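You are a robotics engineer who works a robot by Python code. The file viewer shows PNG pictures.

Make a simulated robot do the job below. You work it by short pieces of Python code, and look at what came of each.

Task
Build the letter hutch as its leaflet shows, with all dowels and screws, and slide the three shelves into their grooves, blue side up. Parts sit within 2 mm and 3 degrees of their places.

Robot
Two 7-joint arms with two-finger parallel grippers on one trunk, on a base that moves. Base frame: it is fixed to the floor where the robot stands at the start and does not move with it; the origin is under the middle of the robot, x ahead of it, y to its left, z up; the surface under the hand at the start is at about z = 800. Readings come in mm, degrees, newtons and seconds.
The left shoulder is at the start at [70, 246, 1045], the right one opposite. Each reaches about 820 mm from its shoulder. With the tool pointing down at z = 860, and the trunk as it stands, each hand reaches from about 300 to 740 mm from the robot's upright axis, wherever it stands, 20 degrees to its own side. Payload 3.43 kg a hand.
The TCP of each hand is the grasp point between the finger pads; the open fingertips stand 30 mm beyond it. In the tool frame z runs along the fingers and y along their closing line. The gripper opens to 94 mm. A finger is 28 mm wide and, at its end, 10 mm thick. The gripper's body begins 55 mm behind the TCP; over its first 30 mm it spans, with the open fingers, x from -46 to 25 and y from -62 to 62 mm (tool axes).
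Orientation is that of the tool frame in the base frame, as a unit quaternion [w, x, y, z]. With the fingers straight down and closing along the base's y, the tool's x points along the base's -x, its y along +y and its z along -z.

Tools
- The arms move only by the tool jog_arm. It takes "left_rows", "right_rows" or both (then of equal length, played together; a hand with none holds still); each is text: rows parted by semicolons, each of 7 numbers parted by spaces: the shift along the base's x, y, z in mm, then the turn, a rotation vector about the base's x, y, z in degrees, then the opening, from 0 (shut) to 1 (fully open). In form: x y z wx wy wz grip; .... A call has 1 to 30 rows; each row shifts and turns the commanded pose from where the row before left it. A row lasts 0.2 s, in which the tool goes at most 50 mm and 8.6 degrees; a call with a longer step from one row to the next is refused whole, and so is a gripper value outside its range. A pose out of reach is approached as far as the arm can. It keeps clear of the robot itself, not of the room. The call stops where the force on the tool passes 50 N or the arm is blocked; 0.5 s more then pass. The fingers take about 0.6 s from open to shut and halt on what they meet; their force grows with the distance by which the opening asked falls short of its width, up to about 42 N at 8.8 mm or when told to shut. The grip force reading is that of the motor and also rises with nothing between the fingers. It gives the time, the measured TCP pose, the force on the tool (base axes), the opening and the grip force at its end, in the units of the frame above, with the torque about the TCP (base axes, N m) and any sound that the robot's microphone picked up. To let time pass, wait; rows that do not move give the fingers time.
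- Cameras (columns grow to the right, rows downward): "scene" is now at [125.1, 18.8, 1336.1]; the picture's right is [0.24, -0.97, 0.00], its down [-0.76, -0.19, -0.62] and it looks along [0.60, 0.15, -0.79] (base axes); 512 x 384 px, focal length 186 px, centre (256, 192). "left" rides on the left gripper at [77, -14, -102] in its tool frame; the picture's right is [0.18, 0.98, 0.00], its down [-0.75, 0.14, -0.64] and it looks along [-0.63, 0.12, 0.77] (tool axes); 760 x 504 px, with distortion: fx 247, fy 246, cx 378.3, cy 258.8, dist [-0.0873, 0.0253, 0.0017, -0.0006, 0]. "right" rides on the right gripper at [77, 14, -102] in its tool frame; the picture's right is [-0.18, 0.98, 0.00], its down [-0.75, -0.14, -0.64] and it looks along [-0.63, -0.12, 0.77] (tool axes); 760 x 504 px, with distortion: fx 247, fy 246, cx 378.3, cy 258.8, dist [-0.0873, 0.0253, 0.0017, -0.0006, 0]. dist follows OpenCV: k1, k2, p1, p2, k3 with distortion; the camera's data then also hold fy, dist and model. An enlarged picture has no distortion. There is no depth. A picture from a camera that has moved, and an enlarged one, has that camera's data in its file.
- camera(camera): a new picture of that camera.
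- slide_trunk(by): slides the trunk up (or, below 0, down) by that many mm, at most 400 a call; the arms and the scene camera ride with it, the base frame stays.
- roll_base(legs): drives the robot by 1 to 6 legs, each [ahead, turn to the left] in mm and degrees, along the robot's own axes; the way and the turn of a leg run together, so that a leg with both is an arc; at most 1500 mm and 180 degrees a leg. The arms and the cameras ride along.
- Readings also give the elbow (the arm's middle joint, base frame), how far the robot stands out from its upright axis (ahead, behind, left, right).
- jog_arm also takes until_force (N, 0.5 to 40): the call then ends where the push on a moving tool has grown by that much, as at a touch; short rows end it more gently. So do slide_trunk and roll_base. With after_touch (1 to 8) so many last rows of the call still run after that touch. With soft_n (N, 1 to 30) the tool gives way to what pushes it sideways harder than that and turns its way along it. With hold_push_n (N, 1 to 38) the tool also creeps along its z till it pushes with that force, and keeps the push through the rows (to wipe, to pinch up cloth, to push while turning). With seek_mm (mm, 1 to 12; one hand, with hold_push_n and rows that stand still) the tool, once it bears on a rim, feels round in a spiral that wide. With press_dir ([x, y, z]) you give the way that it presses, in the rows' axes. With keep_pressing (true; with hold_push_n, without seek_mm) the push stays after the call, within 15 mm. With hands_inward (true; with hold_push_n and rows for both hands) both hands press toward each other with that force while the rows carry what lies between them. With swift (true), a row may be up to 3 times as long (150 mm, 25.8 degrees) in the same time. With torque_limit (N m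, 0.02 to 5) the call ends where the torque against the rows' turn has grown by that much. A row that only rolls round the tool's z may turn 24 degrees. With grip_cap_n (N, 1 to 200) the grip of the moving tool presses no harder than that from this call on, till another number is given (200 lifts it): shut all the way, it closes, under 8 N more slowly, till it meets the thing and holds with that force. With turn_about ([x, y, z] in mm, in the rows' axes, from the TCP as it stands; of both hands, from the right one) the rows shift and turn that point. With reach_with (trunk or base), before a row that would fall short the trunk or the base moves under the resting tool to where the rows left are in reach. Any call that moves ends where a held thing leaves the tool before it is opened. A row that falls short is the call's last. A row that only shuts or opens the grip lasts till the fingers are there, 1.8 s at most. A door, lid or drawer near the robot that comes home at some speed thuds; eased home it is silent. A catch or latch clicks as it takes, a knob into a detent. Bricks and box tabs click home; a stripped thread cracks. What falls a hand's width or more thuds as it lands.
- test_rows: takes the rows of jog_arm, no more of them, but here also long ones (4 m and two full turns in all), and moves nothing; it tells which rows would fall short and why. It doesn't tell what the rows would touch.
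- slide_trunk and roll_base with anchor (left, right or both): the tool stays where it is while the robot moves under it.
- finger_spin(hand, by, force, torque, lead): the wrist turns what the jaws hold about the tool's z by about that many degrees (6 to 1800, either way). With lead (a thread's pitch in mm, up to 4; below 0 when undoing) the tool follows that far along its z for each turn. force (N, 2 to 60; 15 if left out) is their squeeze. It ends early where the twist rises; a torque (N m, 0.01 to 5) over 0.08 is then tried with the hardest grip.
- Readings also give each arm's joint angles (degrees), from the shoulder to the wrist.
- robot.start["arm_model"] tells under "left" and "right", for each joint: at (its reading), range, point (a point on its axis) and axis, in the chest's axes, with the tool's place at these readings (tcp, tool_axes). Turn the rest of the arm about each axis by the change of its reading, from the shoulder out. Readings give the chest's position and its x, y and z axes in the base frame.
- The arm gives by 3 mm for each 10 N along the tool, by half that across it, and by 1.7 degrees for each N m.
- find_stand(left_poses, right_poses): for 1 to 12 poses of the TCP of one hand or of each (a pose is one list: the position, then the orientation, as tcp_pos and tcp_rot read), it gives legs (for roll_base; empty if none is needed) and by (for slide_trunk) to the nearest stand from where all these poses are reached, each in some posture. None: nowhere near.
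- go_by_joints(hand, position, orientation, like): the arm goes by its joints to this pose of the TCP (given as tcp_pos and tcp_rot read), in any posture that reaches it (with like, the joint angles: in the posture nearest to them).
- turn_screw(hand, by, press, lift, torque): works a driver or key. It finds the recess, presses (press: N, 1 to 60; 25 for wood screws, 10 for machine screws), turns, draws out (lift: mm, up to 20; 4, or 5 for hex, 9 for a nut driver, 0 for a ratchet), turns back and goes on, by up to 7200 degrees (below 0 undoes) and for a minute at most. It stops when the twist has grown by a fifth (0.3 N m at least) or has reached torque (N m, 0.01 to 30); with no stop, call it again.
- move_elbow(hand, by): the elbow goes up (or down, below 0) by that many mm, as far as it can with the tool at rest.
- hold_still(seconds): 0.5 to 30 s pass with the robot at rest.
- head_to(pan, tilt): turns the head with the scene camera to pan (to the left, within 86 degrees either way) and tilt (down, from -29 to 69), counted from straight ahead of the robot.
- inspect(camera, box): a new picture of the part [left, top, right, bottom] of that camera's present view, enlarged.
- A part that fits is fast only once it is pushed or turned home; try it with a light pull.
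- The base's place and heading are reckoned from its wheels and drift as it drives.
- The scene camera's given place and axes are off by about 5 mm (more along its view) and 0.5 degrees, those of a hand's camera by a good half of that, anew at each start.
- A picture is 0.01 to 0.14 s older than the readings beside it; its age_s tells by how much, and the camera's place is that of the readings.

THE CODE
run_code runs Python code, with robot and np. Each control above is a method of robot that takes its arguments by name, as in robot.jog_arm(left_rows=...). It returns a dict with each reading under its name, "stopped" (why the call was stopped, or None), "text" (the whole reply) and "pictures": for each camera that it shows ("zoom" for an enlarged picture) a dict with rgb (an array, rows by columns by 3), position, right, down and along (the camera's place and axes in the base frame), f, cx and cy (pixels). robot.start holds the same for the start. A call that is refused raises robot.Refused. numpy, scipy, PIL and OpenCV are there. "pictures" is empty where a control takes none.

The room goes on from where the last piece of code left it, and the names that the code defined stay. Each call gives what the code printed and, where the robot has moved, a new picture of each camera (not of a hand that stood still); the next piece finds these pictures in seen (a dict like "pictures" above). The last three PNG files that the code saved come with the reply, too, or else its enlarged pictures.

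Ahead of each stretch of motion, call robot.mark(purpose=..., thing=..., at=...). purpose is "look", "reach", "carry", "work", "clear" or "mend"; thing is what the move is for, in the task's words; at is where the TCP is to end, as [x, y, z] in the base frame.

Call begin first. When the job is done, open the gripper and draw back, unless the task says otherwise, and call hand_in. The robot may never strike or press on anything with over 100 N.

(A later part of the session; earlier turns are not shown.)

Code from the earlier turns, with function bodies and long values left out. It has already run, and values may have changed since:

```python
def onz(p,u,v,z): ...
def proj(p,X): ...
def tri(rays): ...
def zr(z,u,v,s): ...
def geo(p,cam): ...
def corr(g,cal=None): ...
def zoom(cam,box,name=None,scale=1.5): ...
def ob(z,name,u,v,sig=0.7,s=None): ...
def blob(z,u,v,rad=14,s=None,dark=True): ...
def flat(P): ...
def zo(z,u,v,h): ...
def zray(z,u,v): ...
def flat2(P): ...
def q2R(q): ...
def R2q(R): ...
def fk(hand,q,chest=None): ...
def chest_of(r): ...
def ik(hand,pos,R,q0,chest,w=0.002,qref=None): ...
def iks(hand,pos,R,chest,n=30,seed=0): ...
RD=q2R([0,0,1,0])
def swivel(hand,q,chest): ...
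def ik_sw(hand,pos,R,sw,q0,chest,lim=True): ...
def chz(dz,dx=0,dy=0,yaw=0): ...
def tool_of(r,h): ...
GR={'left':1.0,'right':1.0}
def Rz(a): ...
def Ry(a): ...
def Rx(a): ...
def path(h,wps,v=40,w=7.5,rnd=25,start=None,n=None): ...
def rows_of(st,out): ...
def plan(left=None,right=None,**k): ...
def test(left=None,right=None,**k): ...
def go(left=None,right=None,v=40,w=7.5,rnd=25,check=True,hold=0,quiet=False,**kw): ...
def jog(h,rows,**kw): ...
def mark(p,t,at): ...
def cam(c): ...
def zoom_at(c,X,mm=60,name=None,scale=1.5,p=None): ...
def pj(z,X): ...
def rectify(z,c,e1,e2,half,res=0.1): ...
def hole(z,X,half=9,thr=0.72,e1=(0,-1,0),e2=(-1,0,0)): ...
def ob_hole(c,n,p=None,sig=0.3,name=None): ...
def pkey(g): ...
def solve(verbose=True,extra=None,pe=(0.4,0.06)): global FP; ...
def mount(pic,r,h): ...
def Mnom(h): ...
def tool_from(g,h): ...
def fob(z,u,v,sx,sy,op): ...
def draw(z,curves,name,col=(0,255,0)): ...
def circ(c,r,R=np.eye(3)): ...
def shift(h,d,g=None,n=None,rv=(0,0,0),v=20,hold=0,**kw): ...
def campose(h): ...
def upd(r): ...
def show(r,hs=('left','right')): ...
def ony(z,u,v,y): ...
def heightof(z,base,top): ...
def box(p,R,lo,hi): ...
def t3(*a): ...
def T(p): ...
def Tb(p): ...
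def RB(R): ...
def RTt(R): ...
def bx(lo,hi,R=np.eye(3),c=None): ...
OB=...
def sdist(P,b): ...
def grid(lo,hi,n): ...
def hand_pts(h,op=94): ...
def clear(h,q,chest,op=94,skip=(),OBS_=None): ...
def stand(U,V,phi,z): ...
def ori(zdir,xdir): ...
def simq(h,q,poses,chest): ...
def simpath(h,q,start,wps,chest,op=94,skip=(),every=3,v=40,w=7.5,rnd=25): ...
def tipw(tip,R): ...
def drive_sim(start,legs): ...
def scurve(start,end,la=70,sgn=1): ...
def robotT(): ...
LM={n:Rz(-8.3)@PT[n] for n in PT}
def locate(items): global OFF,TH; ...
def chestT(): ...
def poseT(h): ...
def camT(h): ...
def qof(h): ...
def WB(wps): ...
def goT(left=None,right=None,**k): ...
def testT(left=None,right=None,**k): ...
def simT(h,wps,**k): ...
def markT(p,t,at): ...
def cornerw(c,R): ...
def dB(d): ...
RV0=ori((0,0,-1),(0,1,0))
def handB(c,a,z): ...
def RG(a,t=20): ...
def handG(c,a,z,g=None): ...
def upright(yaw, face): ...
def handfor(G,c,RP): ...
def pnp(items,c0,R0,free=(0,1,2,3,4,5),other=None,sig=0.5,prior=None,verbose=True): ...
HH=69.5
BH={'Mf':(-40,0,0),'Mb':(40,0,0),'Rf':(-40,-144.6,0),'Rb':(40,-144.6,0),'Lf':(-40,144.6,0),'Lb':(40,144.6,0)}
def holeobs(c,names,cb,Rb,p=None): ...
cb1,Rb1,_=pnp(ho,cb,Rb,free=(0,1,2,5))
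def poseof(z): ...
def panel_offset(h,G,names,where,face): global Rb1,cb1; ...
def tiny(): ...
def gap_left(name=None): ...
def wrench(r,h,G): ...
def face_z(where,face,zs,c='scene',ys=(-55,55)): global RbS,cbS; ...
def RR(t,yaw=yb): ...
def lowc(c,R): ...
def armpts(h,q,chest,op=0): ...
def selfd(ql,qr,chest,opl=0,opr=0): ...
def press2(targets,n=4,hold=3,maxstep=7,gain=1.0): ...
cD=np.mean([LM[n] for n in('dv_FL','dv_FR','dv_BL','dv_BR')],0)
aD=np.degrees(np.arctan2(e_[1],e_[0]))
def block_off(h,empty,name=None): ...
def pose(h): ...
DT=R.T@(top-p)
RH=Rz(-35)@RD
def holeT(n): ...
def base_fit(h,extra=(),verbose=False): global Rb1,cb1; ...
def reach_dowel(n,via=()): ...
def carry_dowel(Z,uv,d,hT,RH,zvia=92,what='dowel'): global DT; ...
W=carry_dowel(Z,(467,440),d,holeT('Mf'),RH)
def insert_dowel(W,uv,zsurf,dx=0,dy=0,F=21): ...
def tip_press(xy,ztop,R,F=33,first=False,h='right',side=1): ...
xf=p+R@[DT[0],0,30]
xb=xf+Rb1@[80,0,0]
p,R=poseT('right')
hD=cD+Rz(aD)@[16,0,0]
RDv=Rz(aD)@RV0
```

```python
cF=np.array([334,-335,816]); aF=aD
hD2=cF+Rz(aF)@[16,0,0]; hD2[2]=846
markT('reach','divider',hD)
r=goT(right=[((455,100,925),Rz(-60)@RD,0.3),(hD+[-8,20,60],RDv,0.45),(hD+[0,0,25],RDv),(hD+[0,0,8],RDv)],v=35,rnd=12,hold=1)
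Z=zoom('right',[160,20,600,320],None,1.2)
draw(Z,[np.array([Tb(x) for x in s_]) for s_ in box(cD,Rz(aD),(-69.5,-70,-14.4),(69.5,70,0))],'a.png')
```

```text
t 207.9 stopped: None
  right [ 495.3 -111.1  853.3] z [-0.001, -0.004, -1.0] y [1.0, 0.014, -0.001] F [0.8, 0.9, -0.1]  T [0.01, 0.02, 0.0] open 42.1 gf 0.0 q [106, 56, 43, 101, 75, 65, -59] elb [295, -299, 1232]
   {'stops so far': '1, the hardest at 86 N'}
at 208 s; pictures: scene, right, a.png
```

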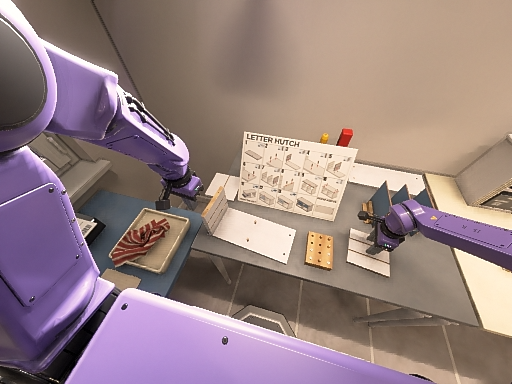

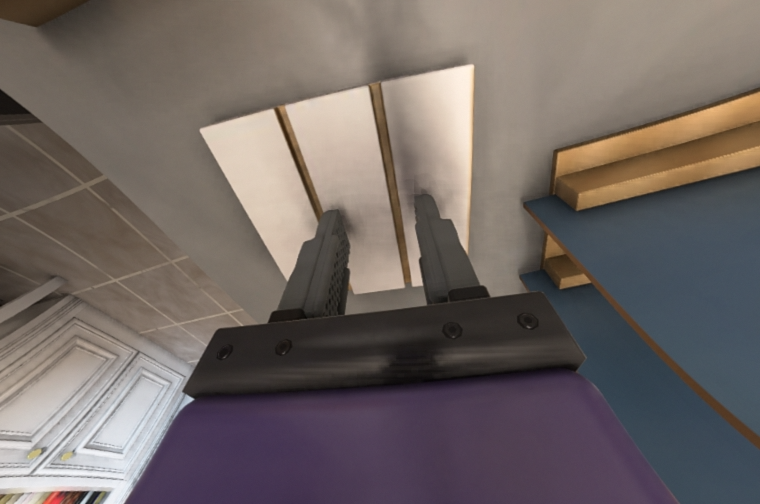

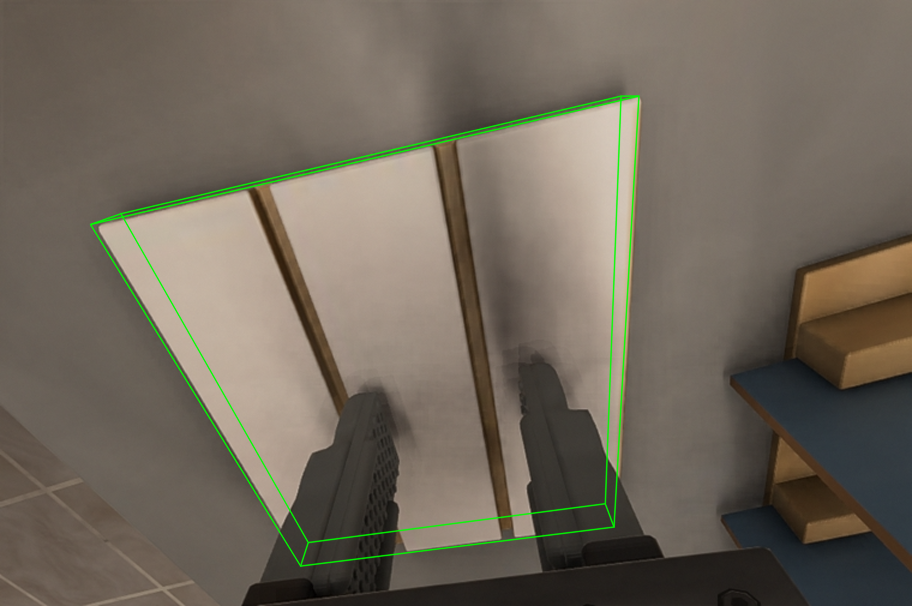

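```python
markT('carry','divider',hD2)
r=shift('right',[0,0,-14],n=7,until_force=3)
p,R=poseT('right')
r=goT(right=[(p+np.r_[(cF-cD)[:2],0],R)],v=18,hold_push_n=7,press_dir=[0,0,-1])
Z=zoom('right',[160,20,600,320],None,1.2)
draw(Z,[np.array([Tb(x) for x in s_]) for s_ in box(cF,Rz(aD),(-69.5,-70,-14.4),(69.5,70,0))],'a.png')
```

```text
t 209.7 stopped: stopped in row 7 (right hand): the force on the tool changed by as much as was asked; the commanded pose now lies on the row's line, as far along as the tool got
  right [ 494.9 -110.8  845.4] z [-0.001, -0.004, -1.0] y [1.0, 0.014, -0.001] F [1.3, 0.1, -0.3]  T [-0.01, 0.0, 0.0] open 42.1 gf 0.1 q [105, 56, 43, 100, 75, 64, -59] elb [293, -296, 1229]
   {'stops so far': '1, the hardest at 86 N'}
t 212.7 stopped: None
  right [ 389.  -277.9  845.5] z [0.001, 0.001, -1.0] y [1.0, 0.014, 0.001] F [0.1, 2.3, 6.5]  T [0.17, 0.0, -0.01] open 42.2 gf 0.0 q [120, 103, 35, 113, 50, 82, -88] elb [100, -391, 1159]
   {'stops so far': '1, the hardest at 86 N'}
at 213 s; pictures: scene, right, a.png
```

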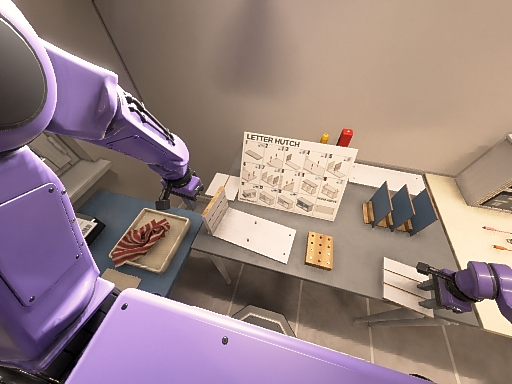

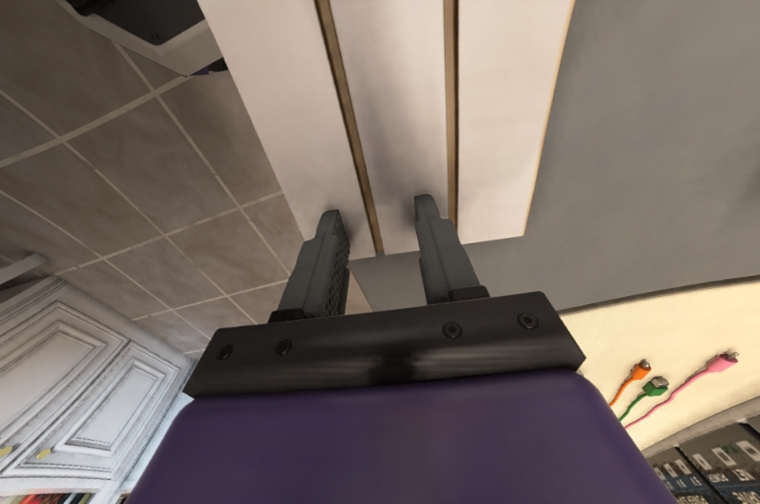

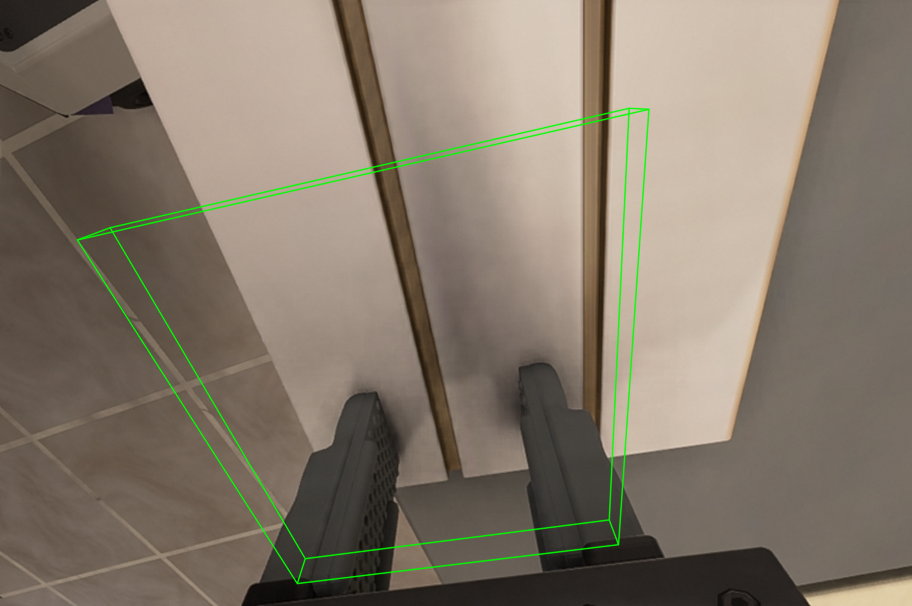

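```python
Zs=zoom('scene',[370,245,460,325],'b.png',1.5)
a=T(zo(Z,731,438,816.3)); b=T(zo(Z,836,0,816.3)); c_=T(zo(Z,313,452,816.3)); d_=T(zo(Z,106,0,816.3)); print(a,b,c_,d_)
e=(b-a)/np.linalg.norm(b-a); n=np.array([e[1],-e[0],0]); cD2=a+70*e-69.5*n; aD2=np.degrees(np.arctan2(n[1],n[0])); print(cD2,aD2,(c_-a)@n,camT('right')[0])
print('edge',T(zo(Z,396,490,802)),T(zo(Z,440,580,802)))
```

```text
[ 434.   -371.23  816.3 ] [ 446.89 -268.88  816.3 ] [ 298.31 -333.18  816.3 ] [ 313.36 -225.37  816.3 ]
[ 373.8  -293.09  816.3 ] -7.17818395449341 -139.3796349811599 [ 348.27 -335.74  844.39]
edge [ 312.79 -368.84  802.  ] [ 311.   -429.22  802.  ]
at 213 s; pictures: b.png
```

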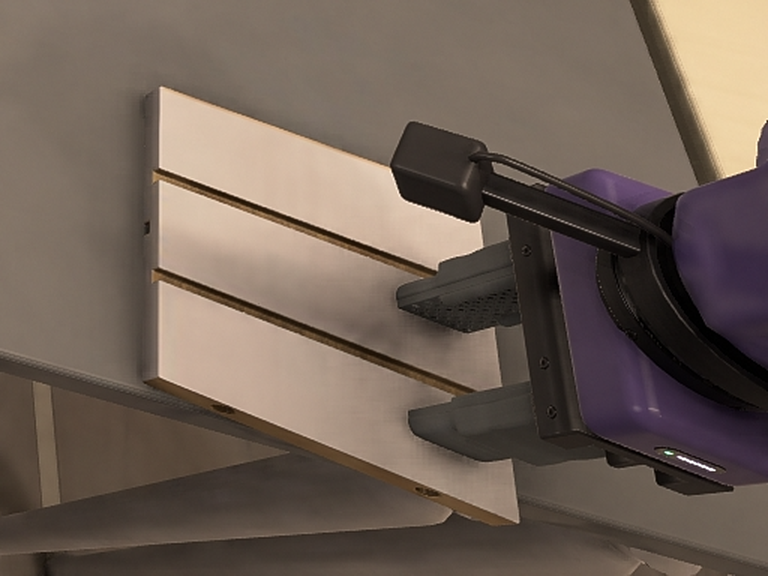

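```python
markT('mend','divider',[355,-325,846])
p,R=camT('right')
h1=cD2+Rz(aD2)@[20,-5,0]
r=goT(right=[(np.r_[p[:2],851],R),(np.r_[h1[:2],851],R)],v=20,rnd=4,quiet=True)
r=shift('right',[0,0,-12],n=6,until_force=3)
cF=np.array([337,-318,816.3]); dd=dB(cF-cD2); 
r=jog('right',[[0,0,-1,0,0,0,0.45]]*2+[[0,0,0,0,0,0,0.45]]*2+[np.r_[dd*f,0,0,0,0.45] for f in(0.1,0.2,0.2,0.2,0.2,0.1)],hold_push_n=8,press_dir=[0,0,-1])
Z=zoom('right',[160,20,600,320],None,1.2)
draw(Z,[np.array([Tb(x) for x in s_]) for s_ in box(cF,Rz(aD2),(-69.5,-70,-14.4),(69.5,70,0))],'a.png')
```

```text
t 215.9 stopped: stopped in row 6 (right hand): the force on the tool changed by as much as was asked; the commanded pose now lies on the row's line, as far along as the tool got
  right [ 430.2 -235.3  844.7] z [0.0, -0.003, -1.0] y [1.0, 0.014, -0.0] F [-0.2, 0.4, 0.9]  T [0.02, 0.01, 0.0] open 42.1 gf 0.0 q [120, 85, 30, 110, 62, 72, -76] elb [175, -376, 1201]
   {'stops so far': '1, the hardest at 86 N'}
t 218.3 stopped: None
  right [ 397.6 -263.9  844.2] z [0.0, 0.0, -1.0] y [1.0, 0.014, 0.0] F [1.1, 0.3, 7.5]  T [0.12, -0.02, -0.04] open 42.3 gf 0.2 q [121, 99, 33, 113, 51, 80, -85] elb [115, -388, 1170]
   {'stops so far': '1, the hardest at 86 N'}
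at 218 s; pictures: scene, right, a.png
```

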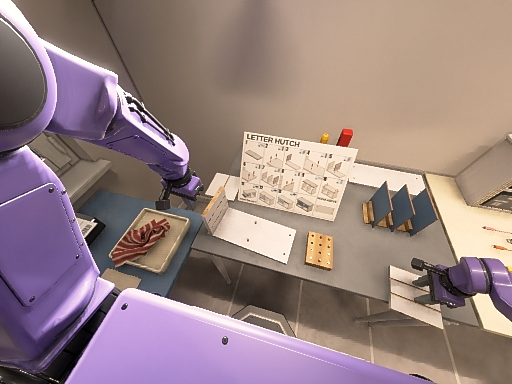

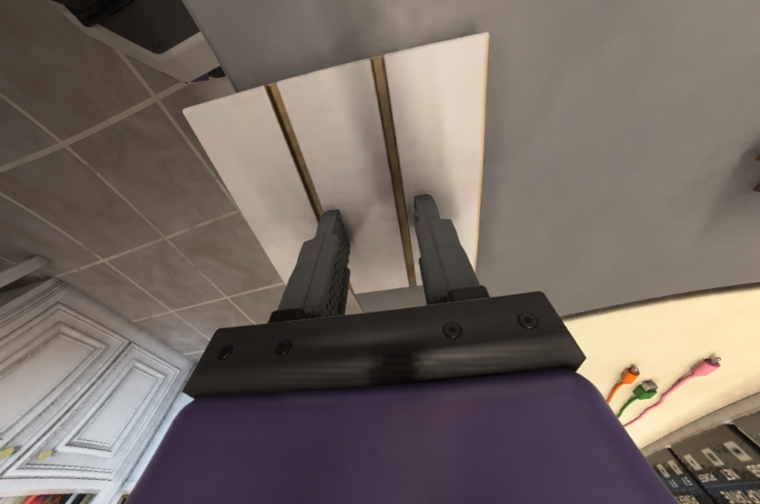

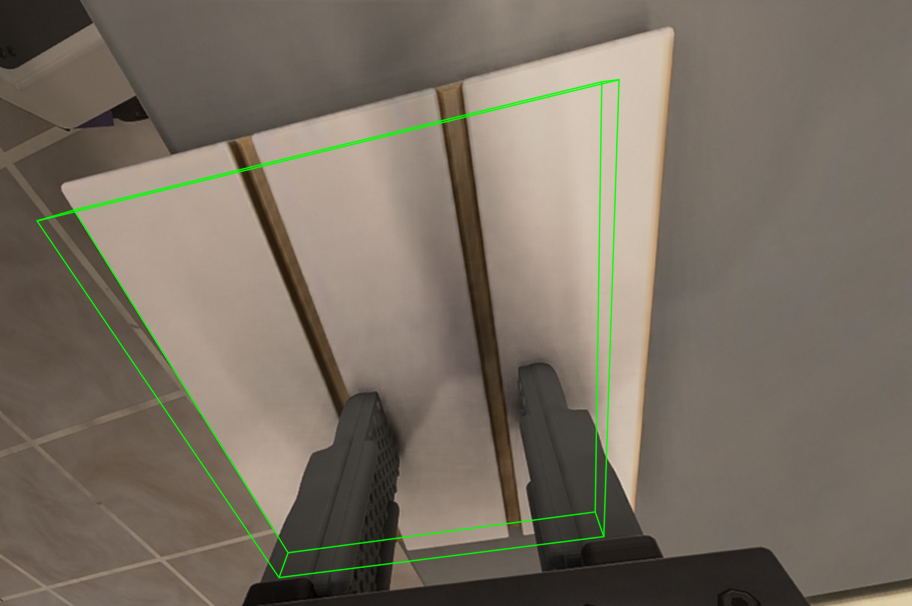

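```python
def meas_flat(Z,near,far,zs):
    a=T(zo(Z,*near,zs)); b=T(zo(Z,*far,zs)); n=(b-a)/np.linalg.norm(b-a); e=np.array([-n[1],n[0],0])
    return (a+b)/2-70*e,np.degrees(np.arctan2(n[1],n[0])),np.linalg.norm(b-a)
c_,a_,l_=meas_flat(Z,(60,185),(675,26),815.5); print(c_,a_,l_)
dd=dB([337-c_[0]-1,0,0])
r=jog('right',[[0,0,0,0,0,0,0.45]]*2+[np.r_[dd*0.25,0,0,0,0.45]]*4,hold_push_n=12,press_dir=[0,0,-1])
Z=zoom('right',[160,0,600,300],'a.png',1.2)
```

```text
[ 348.51 -313.58  815.5 ] -6.91992340252082 139.44289818408078
t 220.0 stopped: None
  right [ 385.3 -266.4  845.2] z [0.0, -0.003, -1.0] y [1.0, 0.014, -0.0] F [1.6, -0.3, 13.0]  T [0.17, -0.15, 0.03] open 41.8 gf 0.1 q [120, 102, 35, 115, 49, 82, -86] elb [100, -391, 1160]
   {'stops so far': '1, the hardest at 86 N'}
at 220 s; pictures: scene, right, a.png
```

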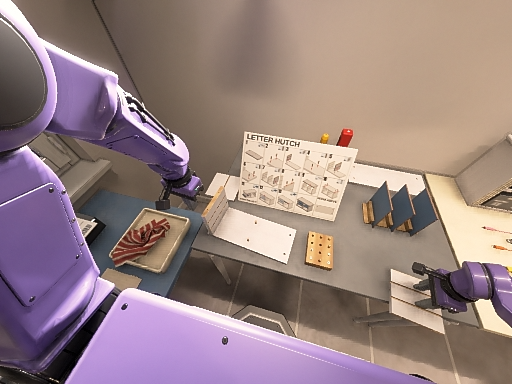

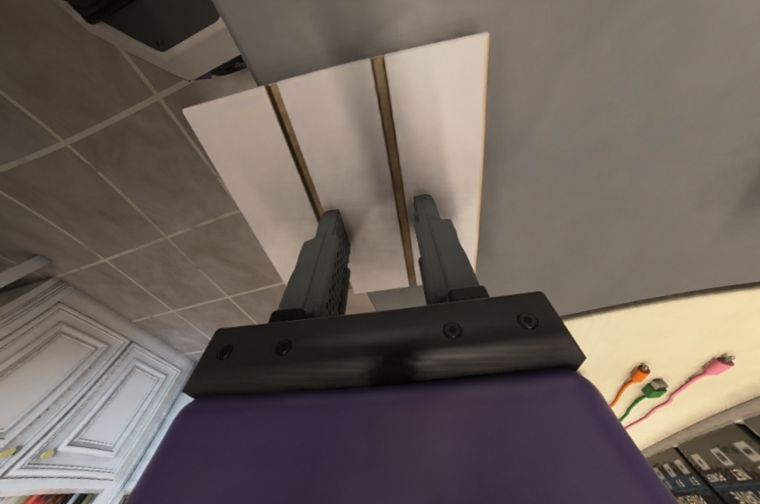

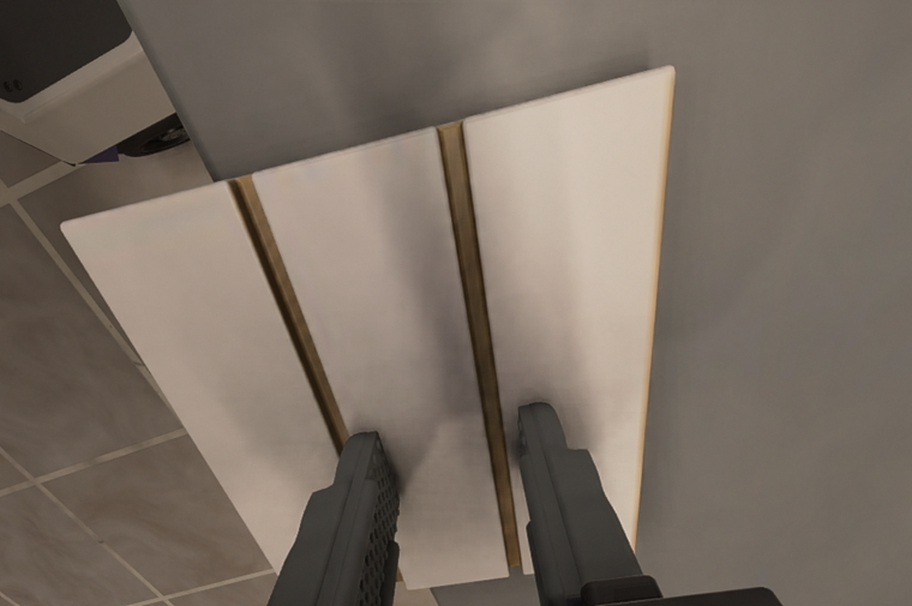

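```python
cF,aF,l_=meas_flat(Z,(59,223),(675,64),815.8); print(cF,aF,l_,T(zo(Z,215,178,802)),T(zo(Z,435,590,802)))
RgD=Rz(aF)@ori((1,0,0),(0,1,0)); zg=RgD[:,2]; pgD=cF+Rz(aF)@[-69.5+35,0,0]-30*zg; pgD[2]=808.6
p,R=poseT('right'); pc=camT('right')[0]
wr=[(pc+[0,0,25],R),(pgD-zg*55+[0,0,55],Rz(aF)@ori((1,0,-1),(0,1,0))),(pgD-zg*50,RgD)]
q,st=simT('right',wr,op=42,rnd=10,every=3)
markT('reach','divider',pgD)
r=goT(right=wr,v=30,w=6.5,rnd=10,hold=1)
Z=zoom('right',[220,0,560,330],None,1.5)
cM=np.r_[cF[:2],808.6]
draw(Z,[np.array([Tb(x) for x in s_]) for s_ in box(cM,Rz(aF),(-69.5,-70,-7.2),(69.5,70,7.2))],'a.png')
print(camT('right')[0]-(pgD-zg*50))
```

```text
[ 336.34 -312.89  815.8 ] -7.035088836578117 138.67751653856388 [ 310.52 -238.03  802.  ] [ 312.11 -397.21  802.  ]
0 [ 344. -325.  852.] [119 103  36 117  48  84 -87] e0.0 sw85 [(42, 'fing', 'table'), (105, 'body', 'table'), (133, 'wrist', 'table')]
3 [ 296. -315.  867.] [110 131  45 135  32  74 -88] e0.0 sw96 [(58, 'fing', 'table'), (120, 'body', 'table'), (149, 'wrist', 'table')]
6 [ 236. -302.  864.] [ 86 147  43 143  19  27 -65] e0.0 sw75 [(85, 'fing', 'table'), (147, 'body', 'table'), (174, 'cam', 'table')]
9 [ 219. -298.  845.] [  83  141   27  133 -101   29   45] e0.0 sw47 [(90, 'fing', 'table'), (150, 'body', 'table'), (175, 'cam', 'table')]
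12 [ 222. -299.  819.] [ 101  138    8  114 -135   59   55] e0.0 sw39 [(80, 'fing', 'table'), (139, 'body', 'table'), (163, 'cam', 'table')]
14 [ 223. -299.  809.] [ 110  140    2  106 -145   69   56] e0.0 sw41 [(76, 'fing', 'table'), (137, 'body', 'table'), (160, 'cam', 'table')]
worst ((42, 'fing', 'table'), 0)
t 224.0 stopped: None
  right [ 259.9 -259.7  809.9] z [1.0, 0.017, -0.001] y [0.001, -0.003, 1.0] F [0.1, -0.1, 0.3]  T [-0.04, -0.01, -0.02] open 42.4 gf 0.0 q [110, 131, -4, 105, -139, 78, 49] elb [-52, -343, 1113]
   {'stops so far': '1, the hardest at 86 N'}
[-1.06 -0.82  1.12]
at 224 s; pictures: scene, right, a.png
```

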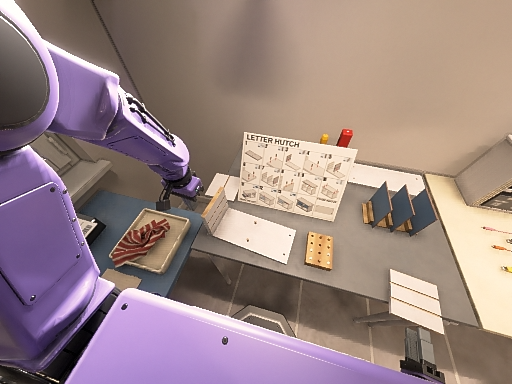

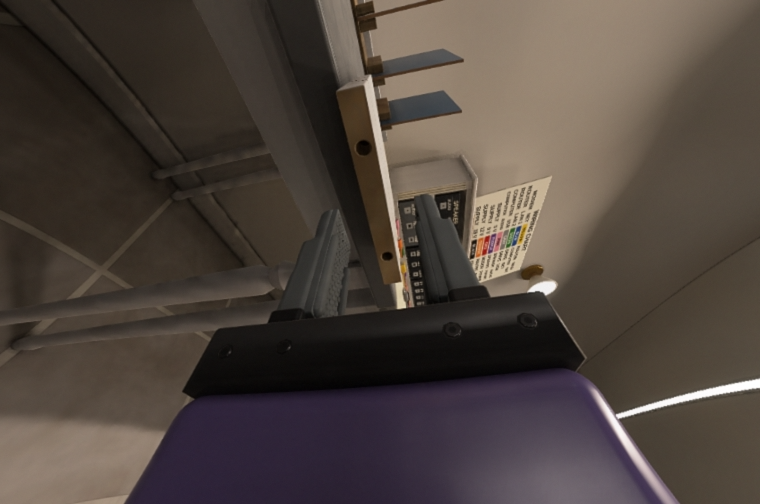

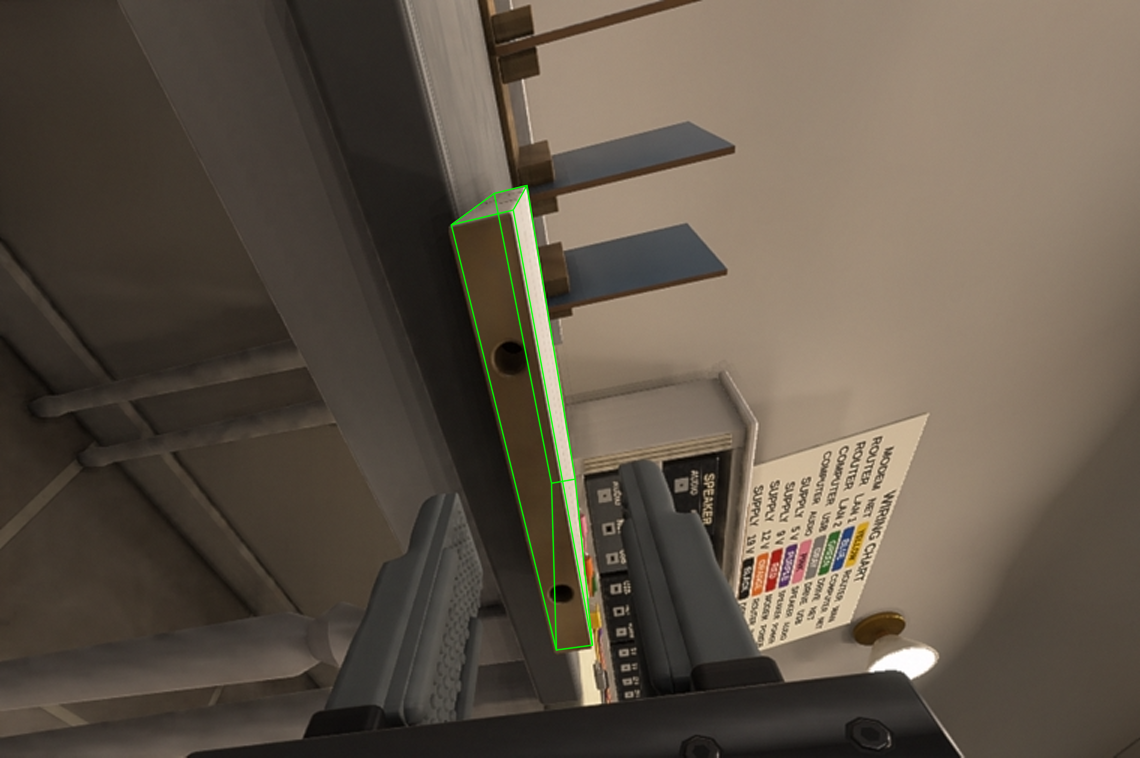

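```python
hc=cM+Rz(aF)@[-69.5,40,0]
Zh=zoom_at('right',Tb(hc),20)
Rh=RB(Rz(aF))[:,[1,2,0]]
Zh['rgb']=np.clip(Zh['rgb'].astype(float)**0.7*6.5,0,255).astype(np.uint8)
draw(Zh,[circ(Tb(hc+Rz(aF)@[dp,0,0]),4.1,Rh) for dp in(0,12,18)],'a.png')
e=(pgD-zg*50)-camT('right')[0]
r=shift('right',dB(zg*50+e),v=13,hold=1)
r=jog('right','0 0 0 0 0 0 0;0 0 0 0 0 0 0')
p,R=camT('right'); print(p-pgD)
# panel frame: x towards the gripped (top) edge, z = two-groove face
RPD=Rz(aF+180); GD=(R.T@(cM-p),R.T@RPD); print(GD)
```

```text
t 225.3 stopped: None
  right [ 310.  -257.1  807.9] z [1.0, 0.017, -0.001] y [0.001, -0.003, 1.0] F [0.4, 0.2, -0.1]  T [0.01, -0.03, -0.02] open 42.4 gf 0.1 q [117, 129, -4, 105, -132, 71, 49] elb [-31, -345, 1095]
   {'stops so far': '1, the hardest at 86 N'}
t 226.0 stopped: None
  right [ 310.  -257.2  807.7] z [1.0, 0.017, -0.001] y [0.001, -0.003, 1.0] F [0.1, -0.2, 0.6] [0.23, -0.06, -0.14] T [0.01, -0.08, 0.01] open 18.9 gf 42.0 q [117, 129, -4, 105, -132, 72, 49] elb [-31, -345, 1095]
   {'stops so far': '1, the hardest at 86 N'}
[ 0.41 -0.69 -1.99]
(array([ 0.78,  1.93, 64.01]), array([[-0., -1.,  0.],
       [ 0.,  0.,  1.],
       [-1.,  0.,  0.]]))
at 226 s; pictures: scene, right, a.png
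```

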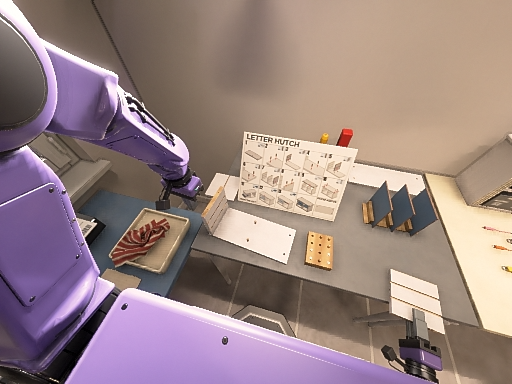

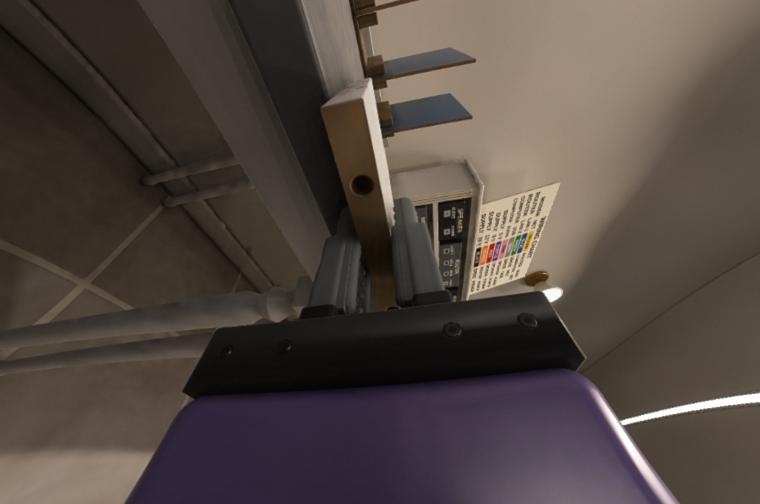

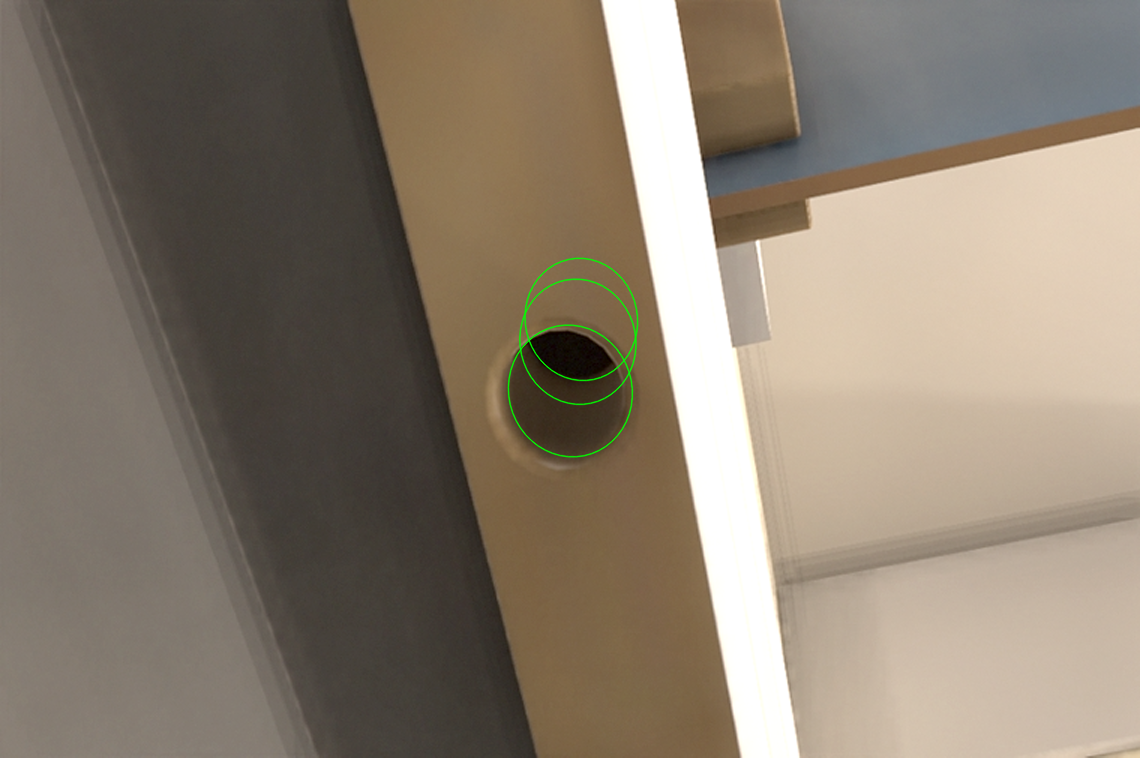

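```python
GD=(np.array([GD[0][0],0,GD[0][2]]),GD[1])
p,R=poseT('right'); yb=np.degrees(np.arctan2(Rb1[1,0],Rb1[0,0]))
tgt=cb1+Rb1@[0,0,HH]
Rv=Rz(aF)@ori((0,0,-1),(0,1,0))
wr=[(p+[0,0,25],R),((395,-300,935),Rz(aF)@ori((1,0,-1),(0,1,0))),((415,-150,1010),Rz(25)@Rv),handfor(GD,tgt+[0,-110,55],upright(yb,1)),handfor(GD,tgt+[0,-45,40],upright(yb,1))]
q,st=simT('right',wr,op=19,rnd=15,every=3); print(testT(right=wr))
print(selfd(qof('left'),q,chestT(),0,19))
```

```text
0 [ 273. -306.  819.] [ 114  128   -2  108 -131   71   48] e0.0 sw47 [(26, 'fing', 'table'), (87, 'body', 'table'), (111, 'cam', 'table')]
3 [ 324. -303.  875.] [ 92 123  28 130 -87  43  34] e0.0 sw63 [(48, 'fing', 'table'), (62, 'body', 'table'), (109, 'cam', 'table')]
6 [ 384. -301.  925.] [ 63 114  77 138  -6  36 -12] e0.0 sw68 [(100, 'fing', 'table'), (113, 'body', 'table'), (158, 'fing', 'rack')]
9 [ 402. -248.  961.] [ 57 105 103 138  42  59 -60] e0.0 sw78 [(139, 'fing', 'rack'), (140, 'fing', 'table'), (164, 'body', 'rack')]
12 [ 411. -184.  993.] [ 64  85 112 131  49  97 -85] e0.0 sw91 [(135, 'fing', 'rack'), (149, 'body', 'rack'), (179, 'fing', 'table')]
15 [ 416. -103. 1009.] [  73   65  107  124   46  117 -100] e0.0 sw97 [(157, 'fing', 'block'), (167, 'fing', 'rack'), (176, 'body', 'rack')]
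18 [ 418.   -5. 1008.] [  77   48  102  119   44  119 -109] e0.0 sw99 [(153, 'fing', 'block'), (175, 'body', 'prop2'), (194, 'fing', 'leaflet')]
21 [ 420.   93. 1006.] [  81   29   97  109   44  117 -121] e0.0 sw98 [(154, 'fing', 'block'), (183, 'fing', 'base'), (191, 'body', 'prop2')]
24 [421. 195. 993.] [  82    9   95   93   44  115 -128] e0.0 sw98 [(158, 'body', 'B'), (170, 'fing', 'B'), (170, 'fing', 'base')]
25 [421. 207. 991.] [  82    7   94   90   44  114 -127] e0.0 sw99 [(147, 'body', 'B'), (157, 'fing', 'B'), (167, 'fing', 'base')]
worst ((22, 'fing', 'table'), 1)
every row is in reach
[(90, 'body', 'body'), (104, 'body', 'wrist'), (108, 'body', 'fore'), (111, 'body', 'cam')]
at 226 s; pictures: scene
```

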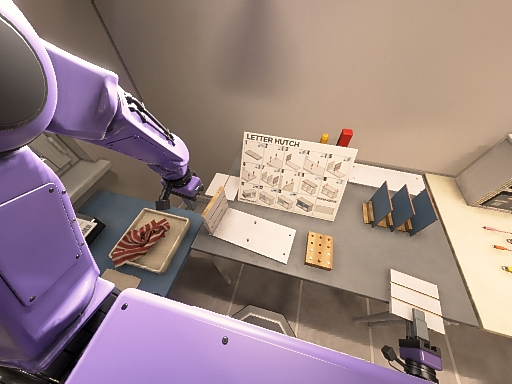

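```python
import inspect as _i
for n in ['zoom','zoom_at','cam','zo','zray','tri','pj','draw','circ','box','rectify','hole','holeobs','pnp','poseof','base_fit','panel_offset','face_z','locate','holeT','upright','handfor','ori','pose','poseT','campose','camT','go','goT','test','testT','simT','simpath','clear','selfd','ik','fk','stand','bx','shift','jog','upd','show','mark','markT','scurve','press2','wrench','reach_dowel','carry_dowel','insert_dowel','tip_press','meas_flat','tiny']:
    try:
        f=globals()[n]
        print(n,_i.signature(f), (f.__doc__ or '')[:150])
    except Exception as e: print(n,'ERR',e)
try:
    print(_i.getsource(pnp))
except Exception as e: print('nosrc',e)
print(wr)
print(poseT('right'),poseT('left'))
z=cam('scene')
from PIL import Image
Image.fromarray(z['rgb']).resize((1024,768)).save('s.png')
```

```text
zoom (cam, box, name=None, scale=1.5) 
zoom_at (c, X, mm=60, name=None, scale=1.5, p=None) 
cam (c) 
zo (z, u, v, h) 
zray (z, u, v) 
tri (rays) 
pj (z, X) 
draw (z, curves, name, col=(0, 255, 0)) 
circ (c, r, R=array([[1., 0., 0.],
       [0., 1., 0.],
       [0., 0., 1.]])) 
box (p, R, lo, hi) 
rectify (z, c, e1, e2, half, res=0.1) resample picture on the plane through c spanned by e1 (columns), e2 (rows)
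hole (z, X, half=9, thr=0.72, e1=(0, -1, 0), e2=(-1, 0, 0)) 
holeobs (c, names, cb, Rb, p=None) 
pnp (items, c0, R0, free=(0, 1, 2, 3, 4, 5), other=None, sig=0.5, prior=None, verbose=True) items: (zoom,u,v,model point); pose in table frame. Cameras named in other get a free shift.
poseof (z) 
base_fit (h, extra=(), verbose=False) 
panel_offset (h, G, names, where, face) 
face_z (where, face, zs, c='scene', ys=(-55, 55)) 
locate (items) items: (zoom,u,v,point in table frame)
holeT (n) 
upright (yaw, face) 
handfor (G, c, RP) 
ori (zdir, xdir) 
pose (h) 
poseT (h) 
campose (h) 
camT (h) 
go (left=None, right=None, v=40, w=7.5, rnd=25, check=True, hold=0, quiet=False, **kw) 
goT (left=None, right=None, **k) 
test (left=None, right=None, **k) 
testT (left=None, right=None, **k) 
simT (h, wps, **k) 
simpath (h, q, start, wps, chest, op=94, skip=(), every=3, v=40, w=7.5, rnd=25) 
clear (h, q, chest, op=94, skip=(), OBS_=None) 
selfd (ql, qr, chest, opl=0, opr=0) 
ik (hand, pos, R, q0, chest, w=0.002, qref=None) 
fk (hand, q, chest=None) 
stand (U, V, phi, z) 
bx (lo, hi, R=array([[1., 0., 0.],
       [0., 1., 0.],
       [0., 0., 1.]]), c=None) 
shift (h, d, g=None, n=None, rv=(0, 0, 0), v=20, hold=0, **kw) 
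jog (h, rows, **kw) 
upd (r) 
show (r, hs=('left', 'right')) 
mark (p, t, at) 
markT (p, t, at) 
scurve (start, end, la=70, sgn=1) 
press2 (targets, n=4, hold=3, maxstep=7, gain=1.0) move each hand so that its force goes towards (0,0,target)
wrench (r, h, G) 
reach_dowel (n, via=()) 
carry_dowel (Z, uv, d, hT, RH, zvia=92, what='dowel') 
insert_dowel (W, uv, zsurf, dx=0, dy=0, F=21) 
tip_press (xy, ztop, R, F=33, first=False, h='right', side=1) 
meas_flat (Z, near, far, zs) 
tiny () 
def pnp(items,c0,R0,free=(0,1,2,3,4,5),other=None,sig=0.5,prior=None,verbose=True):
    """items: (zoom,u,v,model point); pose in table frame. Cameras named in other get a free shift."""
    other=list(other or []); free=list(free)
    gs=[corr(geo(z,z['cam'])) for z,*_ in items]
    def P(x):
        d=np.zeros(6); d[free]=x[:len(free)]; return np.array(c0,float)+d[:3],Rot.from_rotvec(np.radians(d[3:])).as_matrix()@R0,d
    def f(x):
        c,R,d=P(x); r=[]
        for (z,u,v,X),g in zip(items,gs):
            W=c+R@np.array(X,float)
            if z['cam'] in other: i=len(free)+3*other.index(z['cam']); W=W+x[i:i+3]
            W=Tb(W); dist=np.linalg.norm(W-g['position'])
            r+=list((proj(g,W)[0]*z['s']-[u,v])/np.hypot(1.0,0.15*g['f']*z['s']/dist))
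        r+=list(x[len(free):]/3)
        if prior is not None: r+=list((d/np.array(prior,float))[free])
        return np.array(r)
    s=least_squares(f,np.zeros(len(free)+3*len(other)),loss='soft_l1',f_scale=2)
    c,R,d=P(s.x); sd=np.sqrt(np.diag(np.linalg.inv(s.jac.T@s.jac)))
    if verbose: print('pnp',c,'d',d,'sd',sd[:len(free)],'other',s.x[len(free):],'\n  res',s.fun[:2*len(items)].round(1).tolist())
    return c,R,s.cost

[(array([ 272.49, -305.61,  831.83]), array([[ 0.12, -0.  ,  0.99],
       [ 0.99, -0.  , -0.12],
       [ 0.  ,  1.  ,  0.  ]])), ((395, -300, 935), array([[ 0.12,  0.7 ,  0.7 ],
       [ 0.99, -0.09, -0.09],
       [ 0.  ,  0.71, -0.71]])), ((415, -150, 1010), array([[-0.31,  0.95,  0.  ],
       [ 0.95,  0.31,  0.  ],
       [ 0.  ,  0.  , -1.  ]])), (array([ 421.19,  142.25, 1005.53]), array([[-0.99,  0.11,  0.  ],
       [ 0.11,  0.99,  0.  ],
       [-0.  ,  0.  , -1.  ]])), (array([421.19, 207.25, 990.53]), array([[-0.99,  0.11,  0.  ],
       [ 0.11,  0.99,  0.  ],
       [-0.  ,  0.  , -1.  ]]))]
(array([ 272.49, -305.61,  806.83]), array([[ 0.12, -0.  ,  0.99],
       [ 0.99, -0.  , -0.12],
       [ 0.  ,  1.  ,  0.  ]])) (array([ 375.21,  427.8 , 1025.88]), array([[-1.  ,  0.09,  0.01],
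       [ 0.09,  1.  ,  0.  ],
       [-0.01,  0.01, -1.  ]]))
at 226 s; pictures: s.png
```

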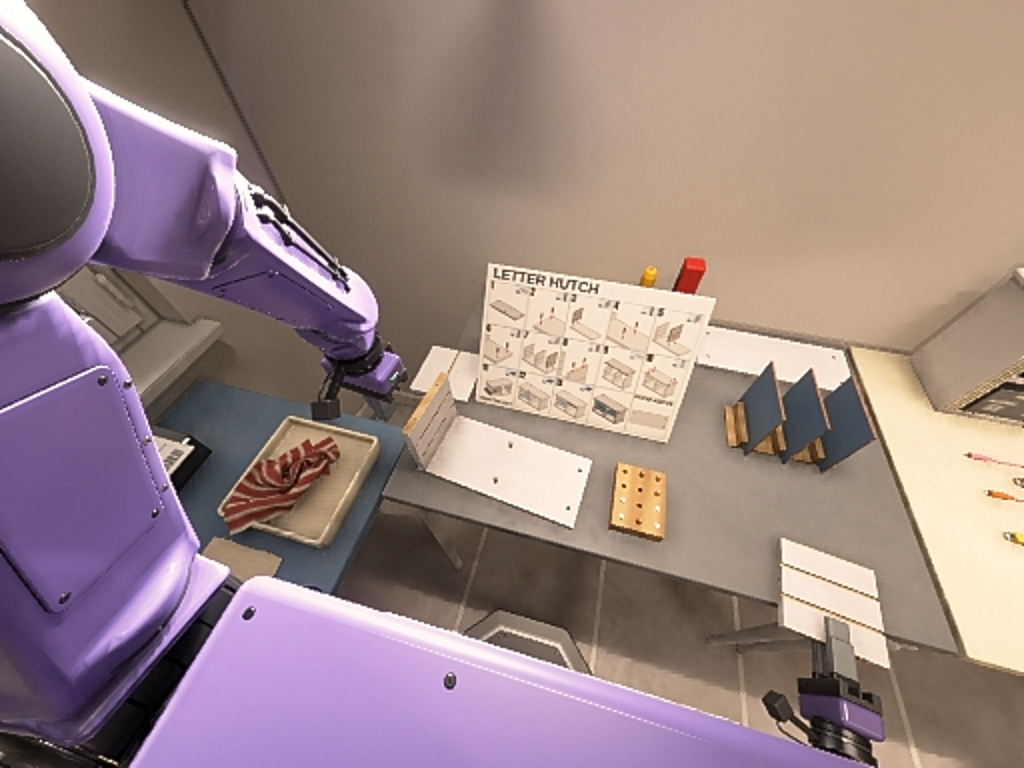

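```python
tiny()
```

```text
at 226 s; pictures: t.png
```

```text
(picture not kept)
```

```python
print(OB.keys()); print(LM); print(BH); print(GD)
tiny()
```

```text
dict_keys(['leaflet', 'foot', 'prop', 'table', 'wall', 'blue', 'tray', 'holder', 'red', 'yellow', 'rack', 'block', 'cream', 'base', 'hifi', 'lamp', 'prop2', 'A', 'B'])
{'bBL': array([508.21, 401.21, 817.11]), 'bBR': array([474.42,  79.78, 817.12]), 'bFL': array([369.43, 415.04, 817.1 ]), 'bFR': array([335.29,  93.79, 817.1 ]), 'bFRb': array([335.93,  94.73, 801.8 ]), 'dv_BL': array([ 539.49, -124.56,  816.12]), 'dv_BR': array([ 521.75, -262.41,  816.1 ]), 'dv_FL': array([ 401.43, -106.26,  816.12]), 'dv_FLb': array([ 401.32, -106.48,  801.8 ]), 'dv_FR': array([ 383.28, -244.35,  816.13]), 'dv_g1a': array([ 443.58, -111.84,  816.16]), 'dv_g2a': array([ 490.89, -118.04,  816.14]), 'dv_h1': array([ 397.09, -136.08,  809.34]), 'dv_h2': array([ 386.44, -214.7 ,  809.58]), 'hLb': array([476.89, 386.98, 817.11]), 'hLf': array([397.33, 395.29, 817.11]), 'hMb': array([461.77, 243.5 , 817.1 ]), 'hMf': array([382.24, 251.83, 817.1 ]), 'hRb': array([446.7 ,  99.98, 817.07]), 'hRf': array([367.1 , 108.31, 817.09]), 'lfBL': array([557.83, 358.9 , 807.65]), 'lfBR': array([557.63, -60.5 , 807.45]), 'lfTR': array([ 707.19,  -61.06, 1066.53]), 'lfg1': array([605.78, 270.46, 887.21]), 'lfg2': array([648.88, 270.01, 963.89]), 'lfg3': array([645.67, 189.39, 966.77]), 'lfg4': array([648.48,  28.5 , 964.45]), 'lfg5': array([646.11, 108.66, 965.73]), 'd0M': array([369.09,  -6.47, 845.63]), 'd1M': array([398.83,  -6.67, 845.74]), 'd2L': array([429.07,  23.25, 845.63]), 'd2M': array([428.78,  -6.72, 845.69]), 'd2R': array([428.78, -36.59, 845.8 ]), 'd3L': array([458.58,  23.04, 845.66]), 'd3M': array([458.59,  -6.77, 845.62]),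 'd3R': array([458.77, -36.64, 845.63]), 'kBL': array([474.12,  38.08, 831.96]), 'kBR': array([474.3 , -51.76, 831.94]), 'kFL': array([354.31,  38.03, 831.96]), 'kFR': array([354.27, -51.68, 831.96]), 's0L': array([368.9 ,  22.24, 840.91]), 's0R': array([368.71, -37.8 , 840.94]), 's1L': array([398.93,  22.2 , 840.9 ]), 's1R': array([398.91, -37.78, 840.89])}
{'Mf': (-40, 0, 0), 'Mb': (40, 0, 0), 'Rf': (-40, -144.6, 0), 'Rb': (40, -144.6, 0), 'Lf': (-40, 144.6, 0), 'Lb': (40, 144.6, 0)}
(array([ 0.78,  0.  , 64.01]), array([[-0., -1.,  0.],
       [ 0.,  0.,  1.],
       [-1.,  0.,  0.]]))
at 226 s; pictures: t.png
```

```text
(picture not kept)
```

```python
yb=np.degrees(np.arctan2(Rb1[1,0],Rb1[0,0])); tgt=cb1+Rb1@[0,0,HH]
print(yb,tgt,GR)
markT('carry','divider',handfor(GD,tgt,upright(yb,1))[0])
r=goT(right=wr,v=35,rnd=25,hold=1)
P=cam('right'); Image.fromarray(P['rgb']).resize((1520,1008),Image.BICUBIC).save('a.png')
```

```text
-6.311864466937672 [420.56 252.38 886.52] {'left': 0.0, 'right': 0.0}
t 231.8 stopped: None
  right [386.  272.7 990.5] z [0.006, -0.002, -1.0] y [-0.03, 1.0, -0.002] F [-0.6, 0.3, -1.7]  T [0.02, 0.01, -0.01] open 18.9 gf 42.3 q [78, 7, 99, 91, 36, 120, -131] elb [365, -60, 1146]
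   {'stops so far': '1, the hardest at 86 N'}
at 232 s; pictures: scene, right, a.png
```

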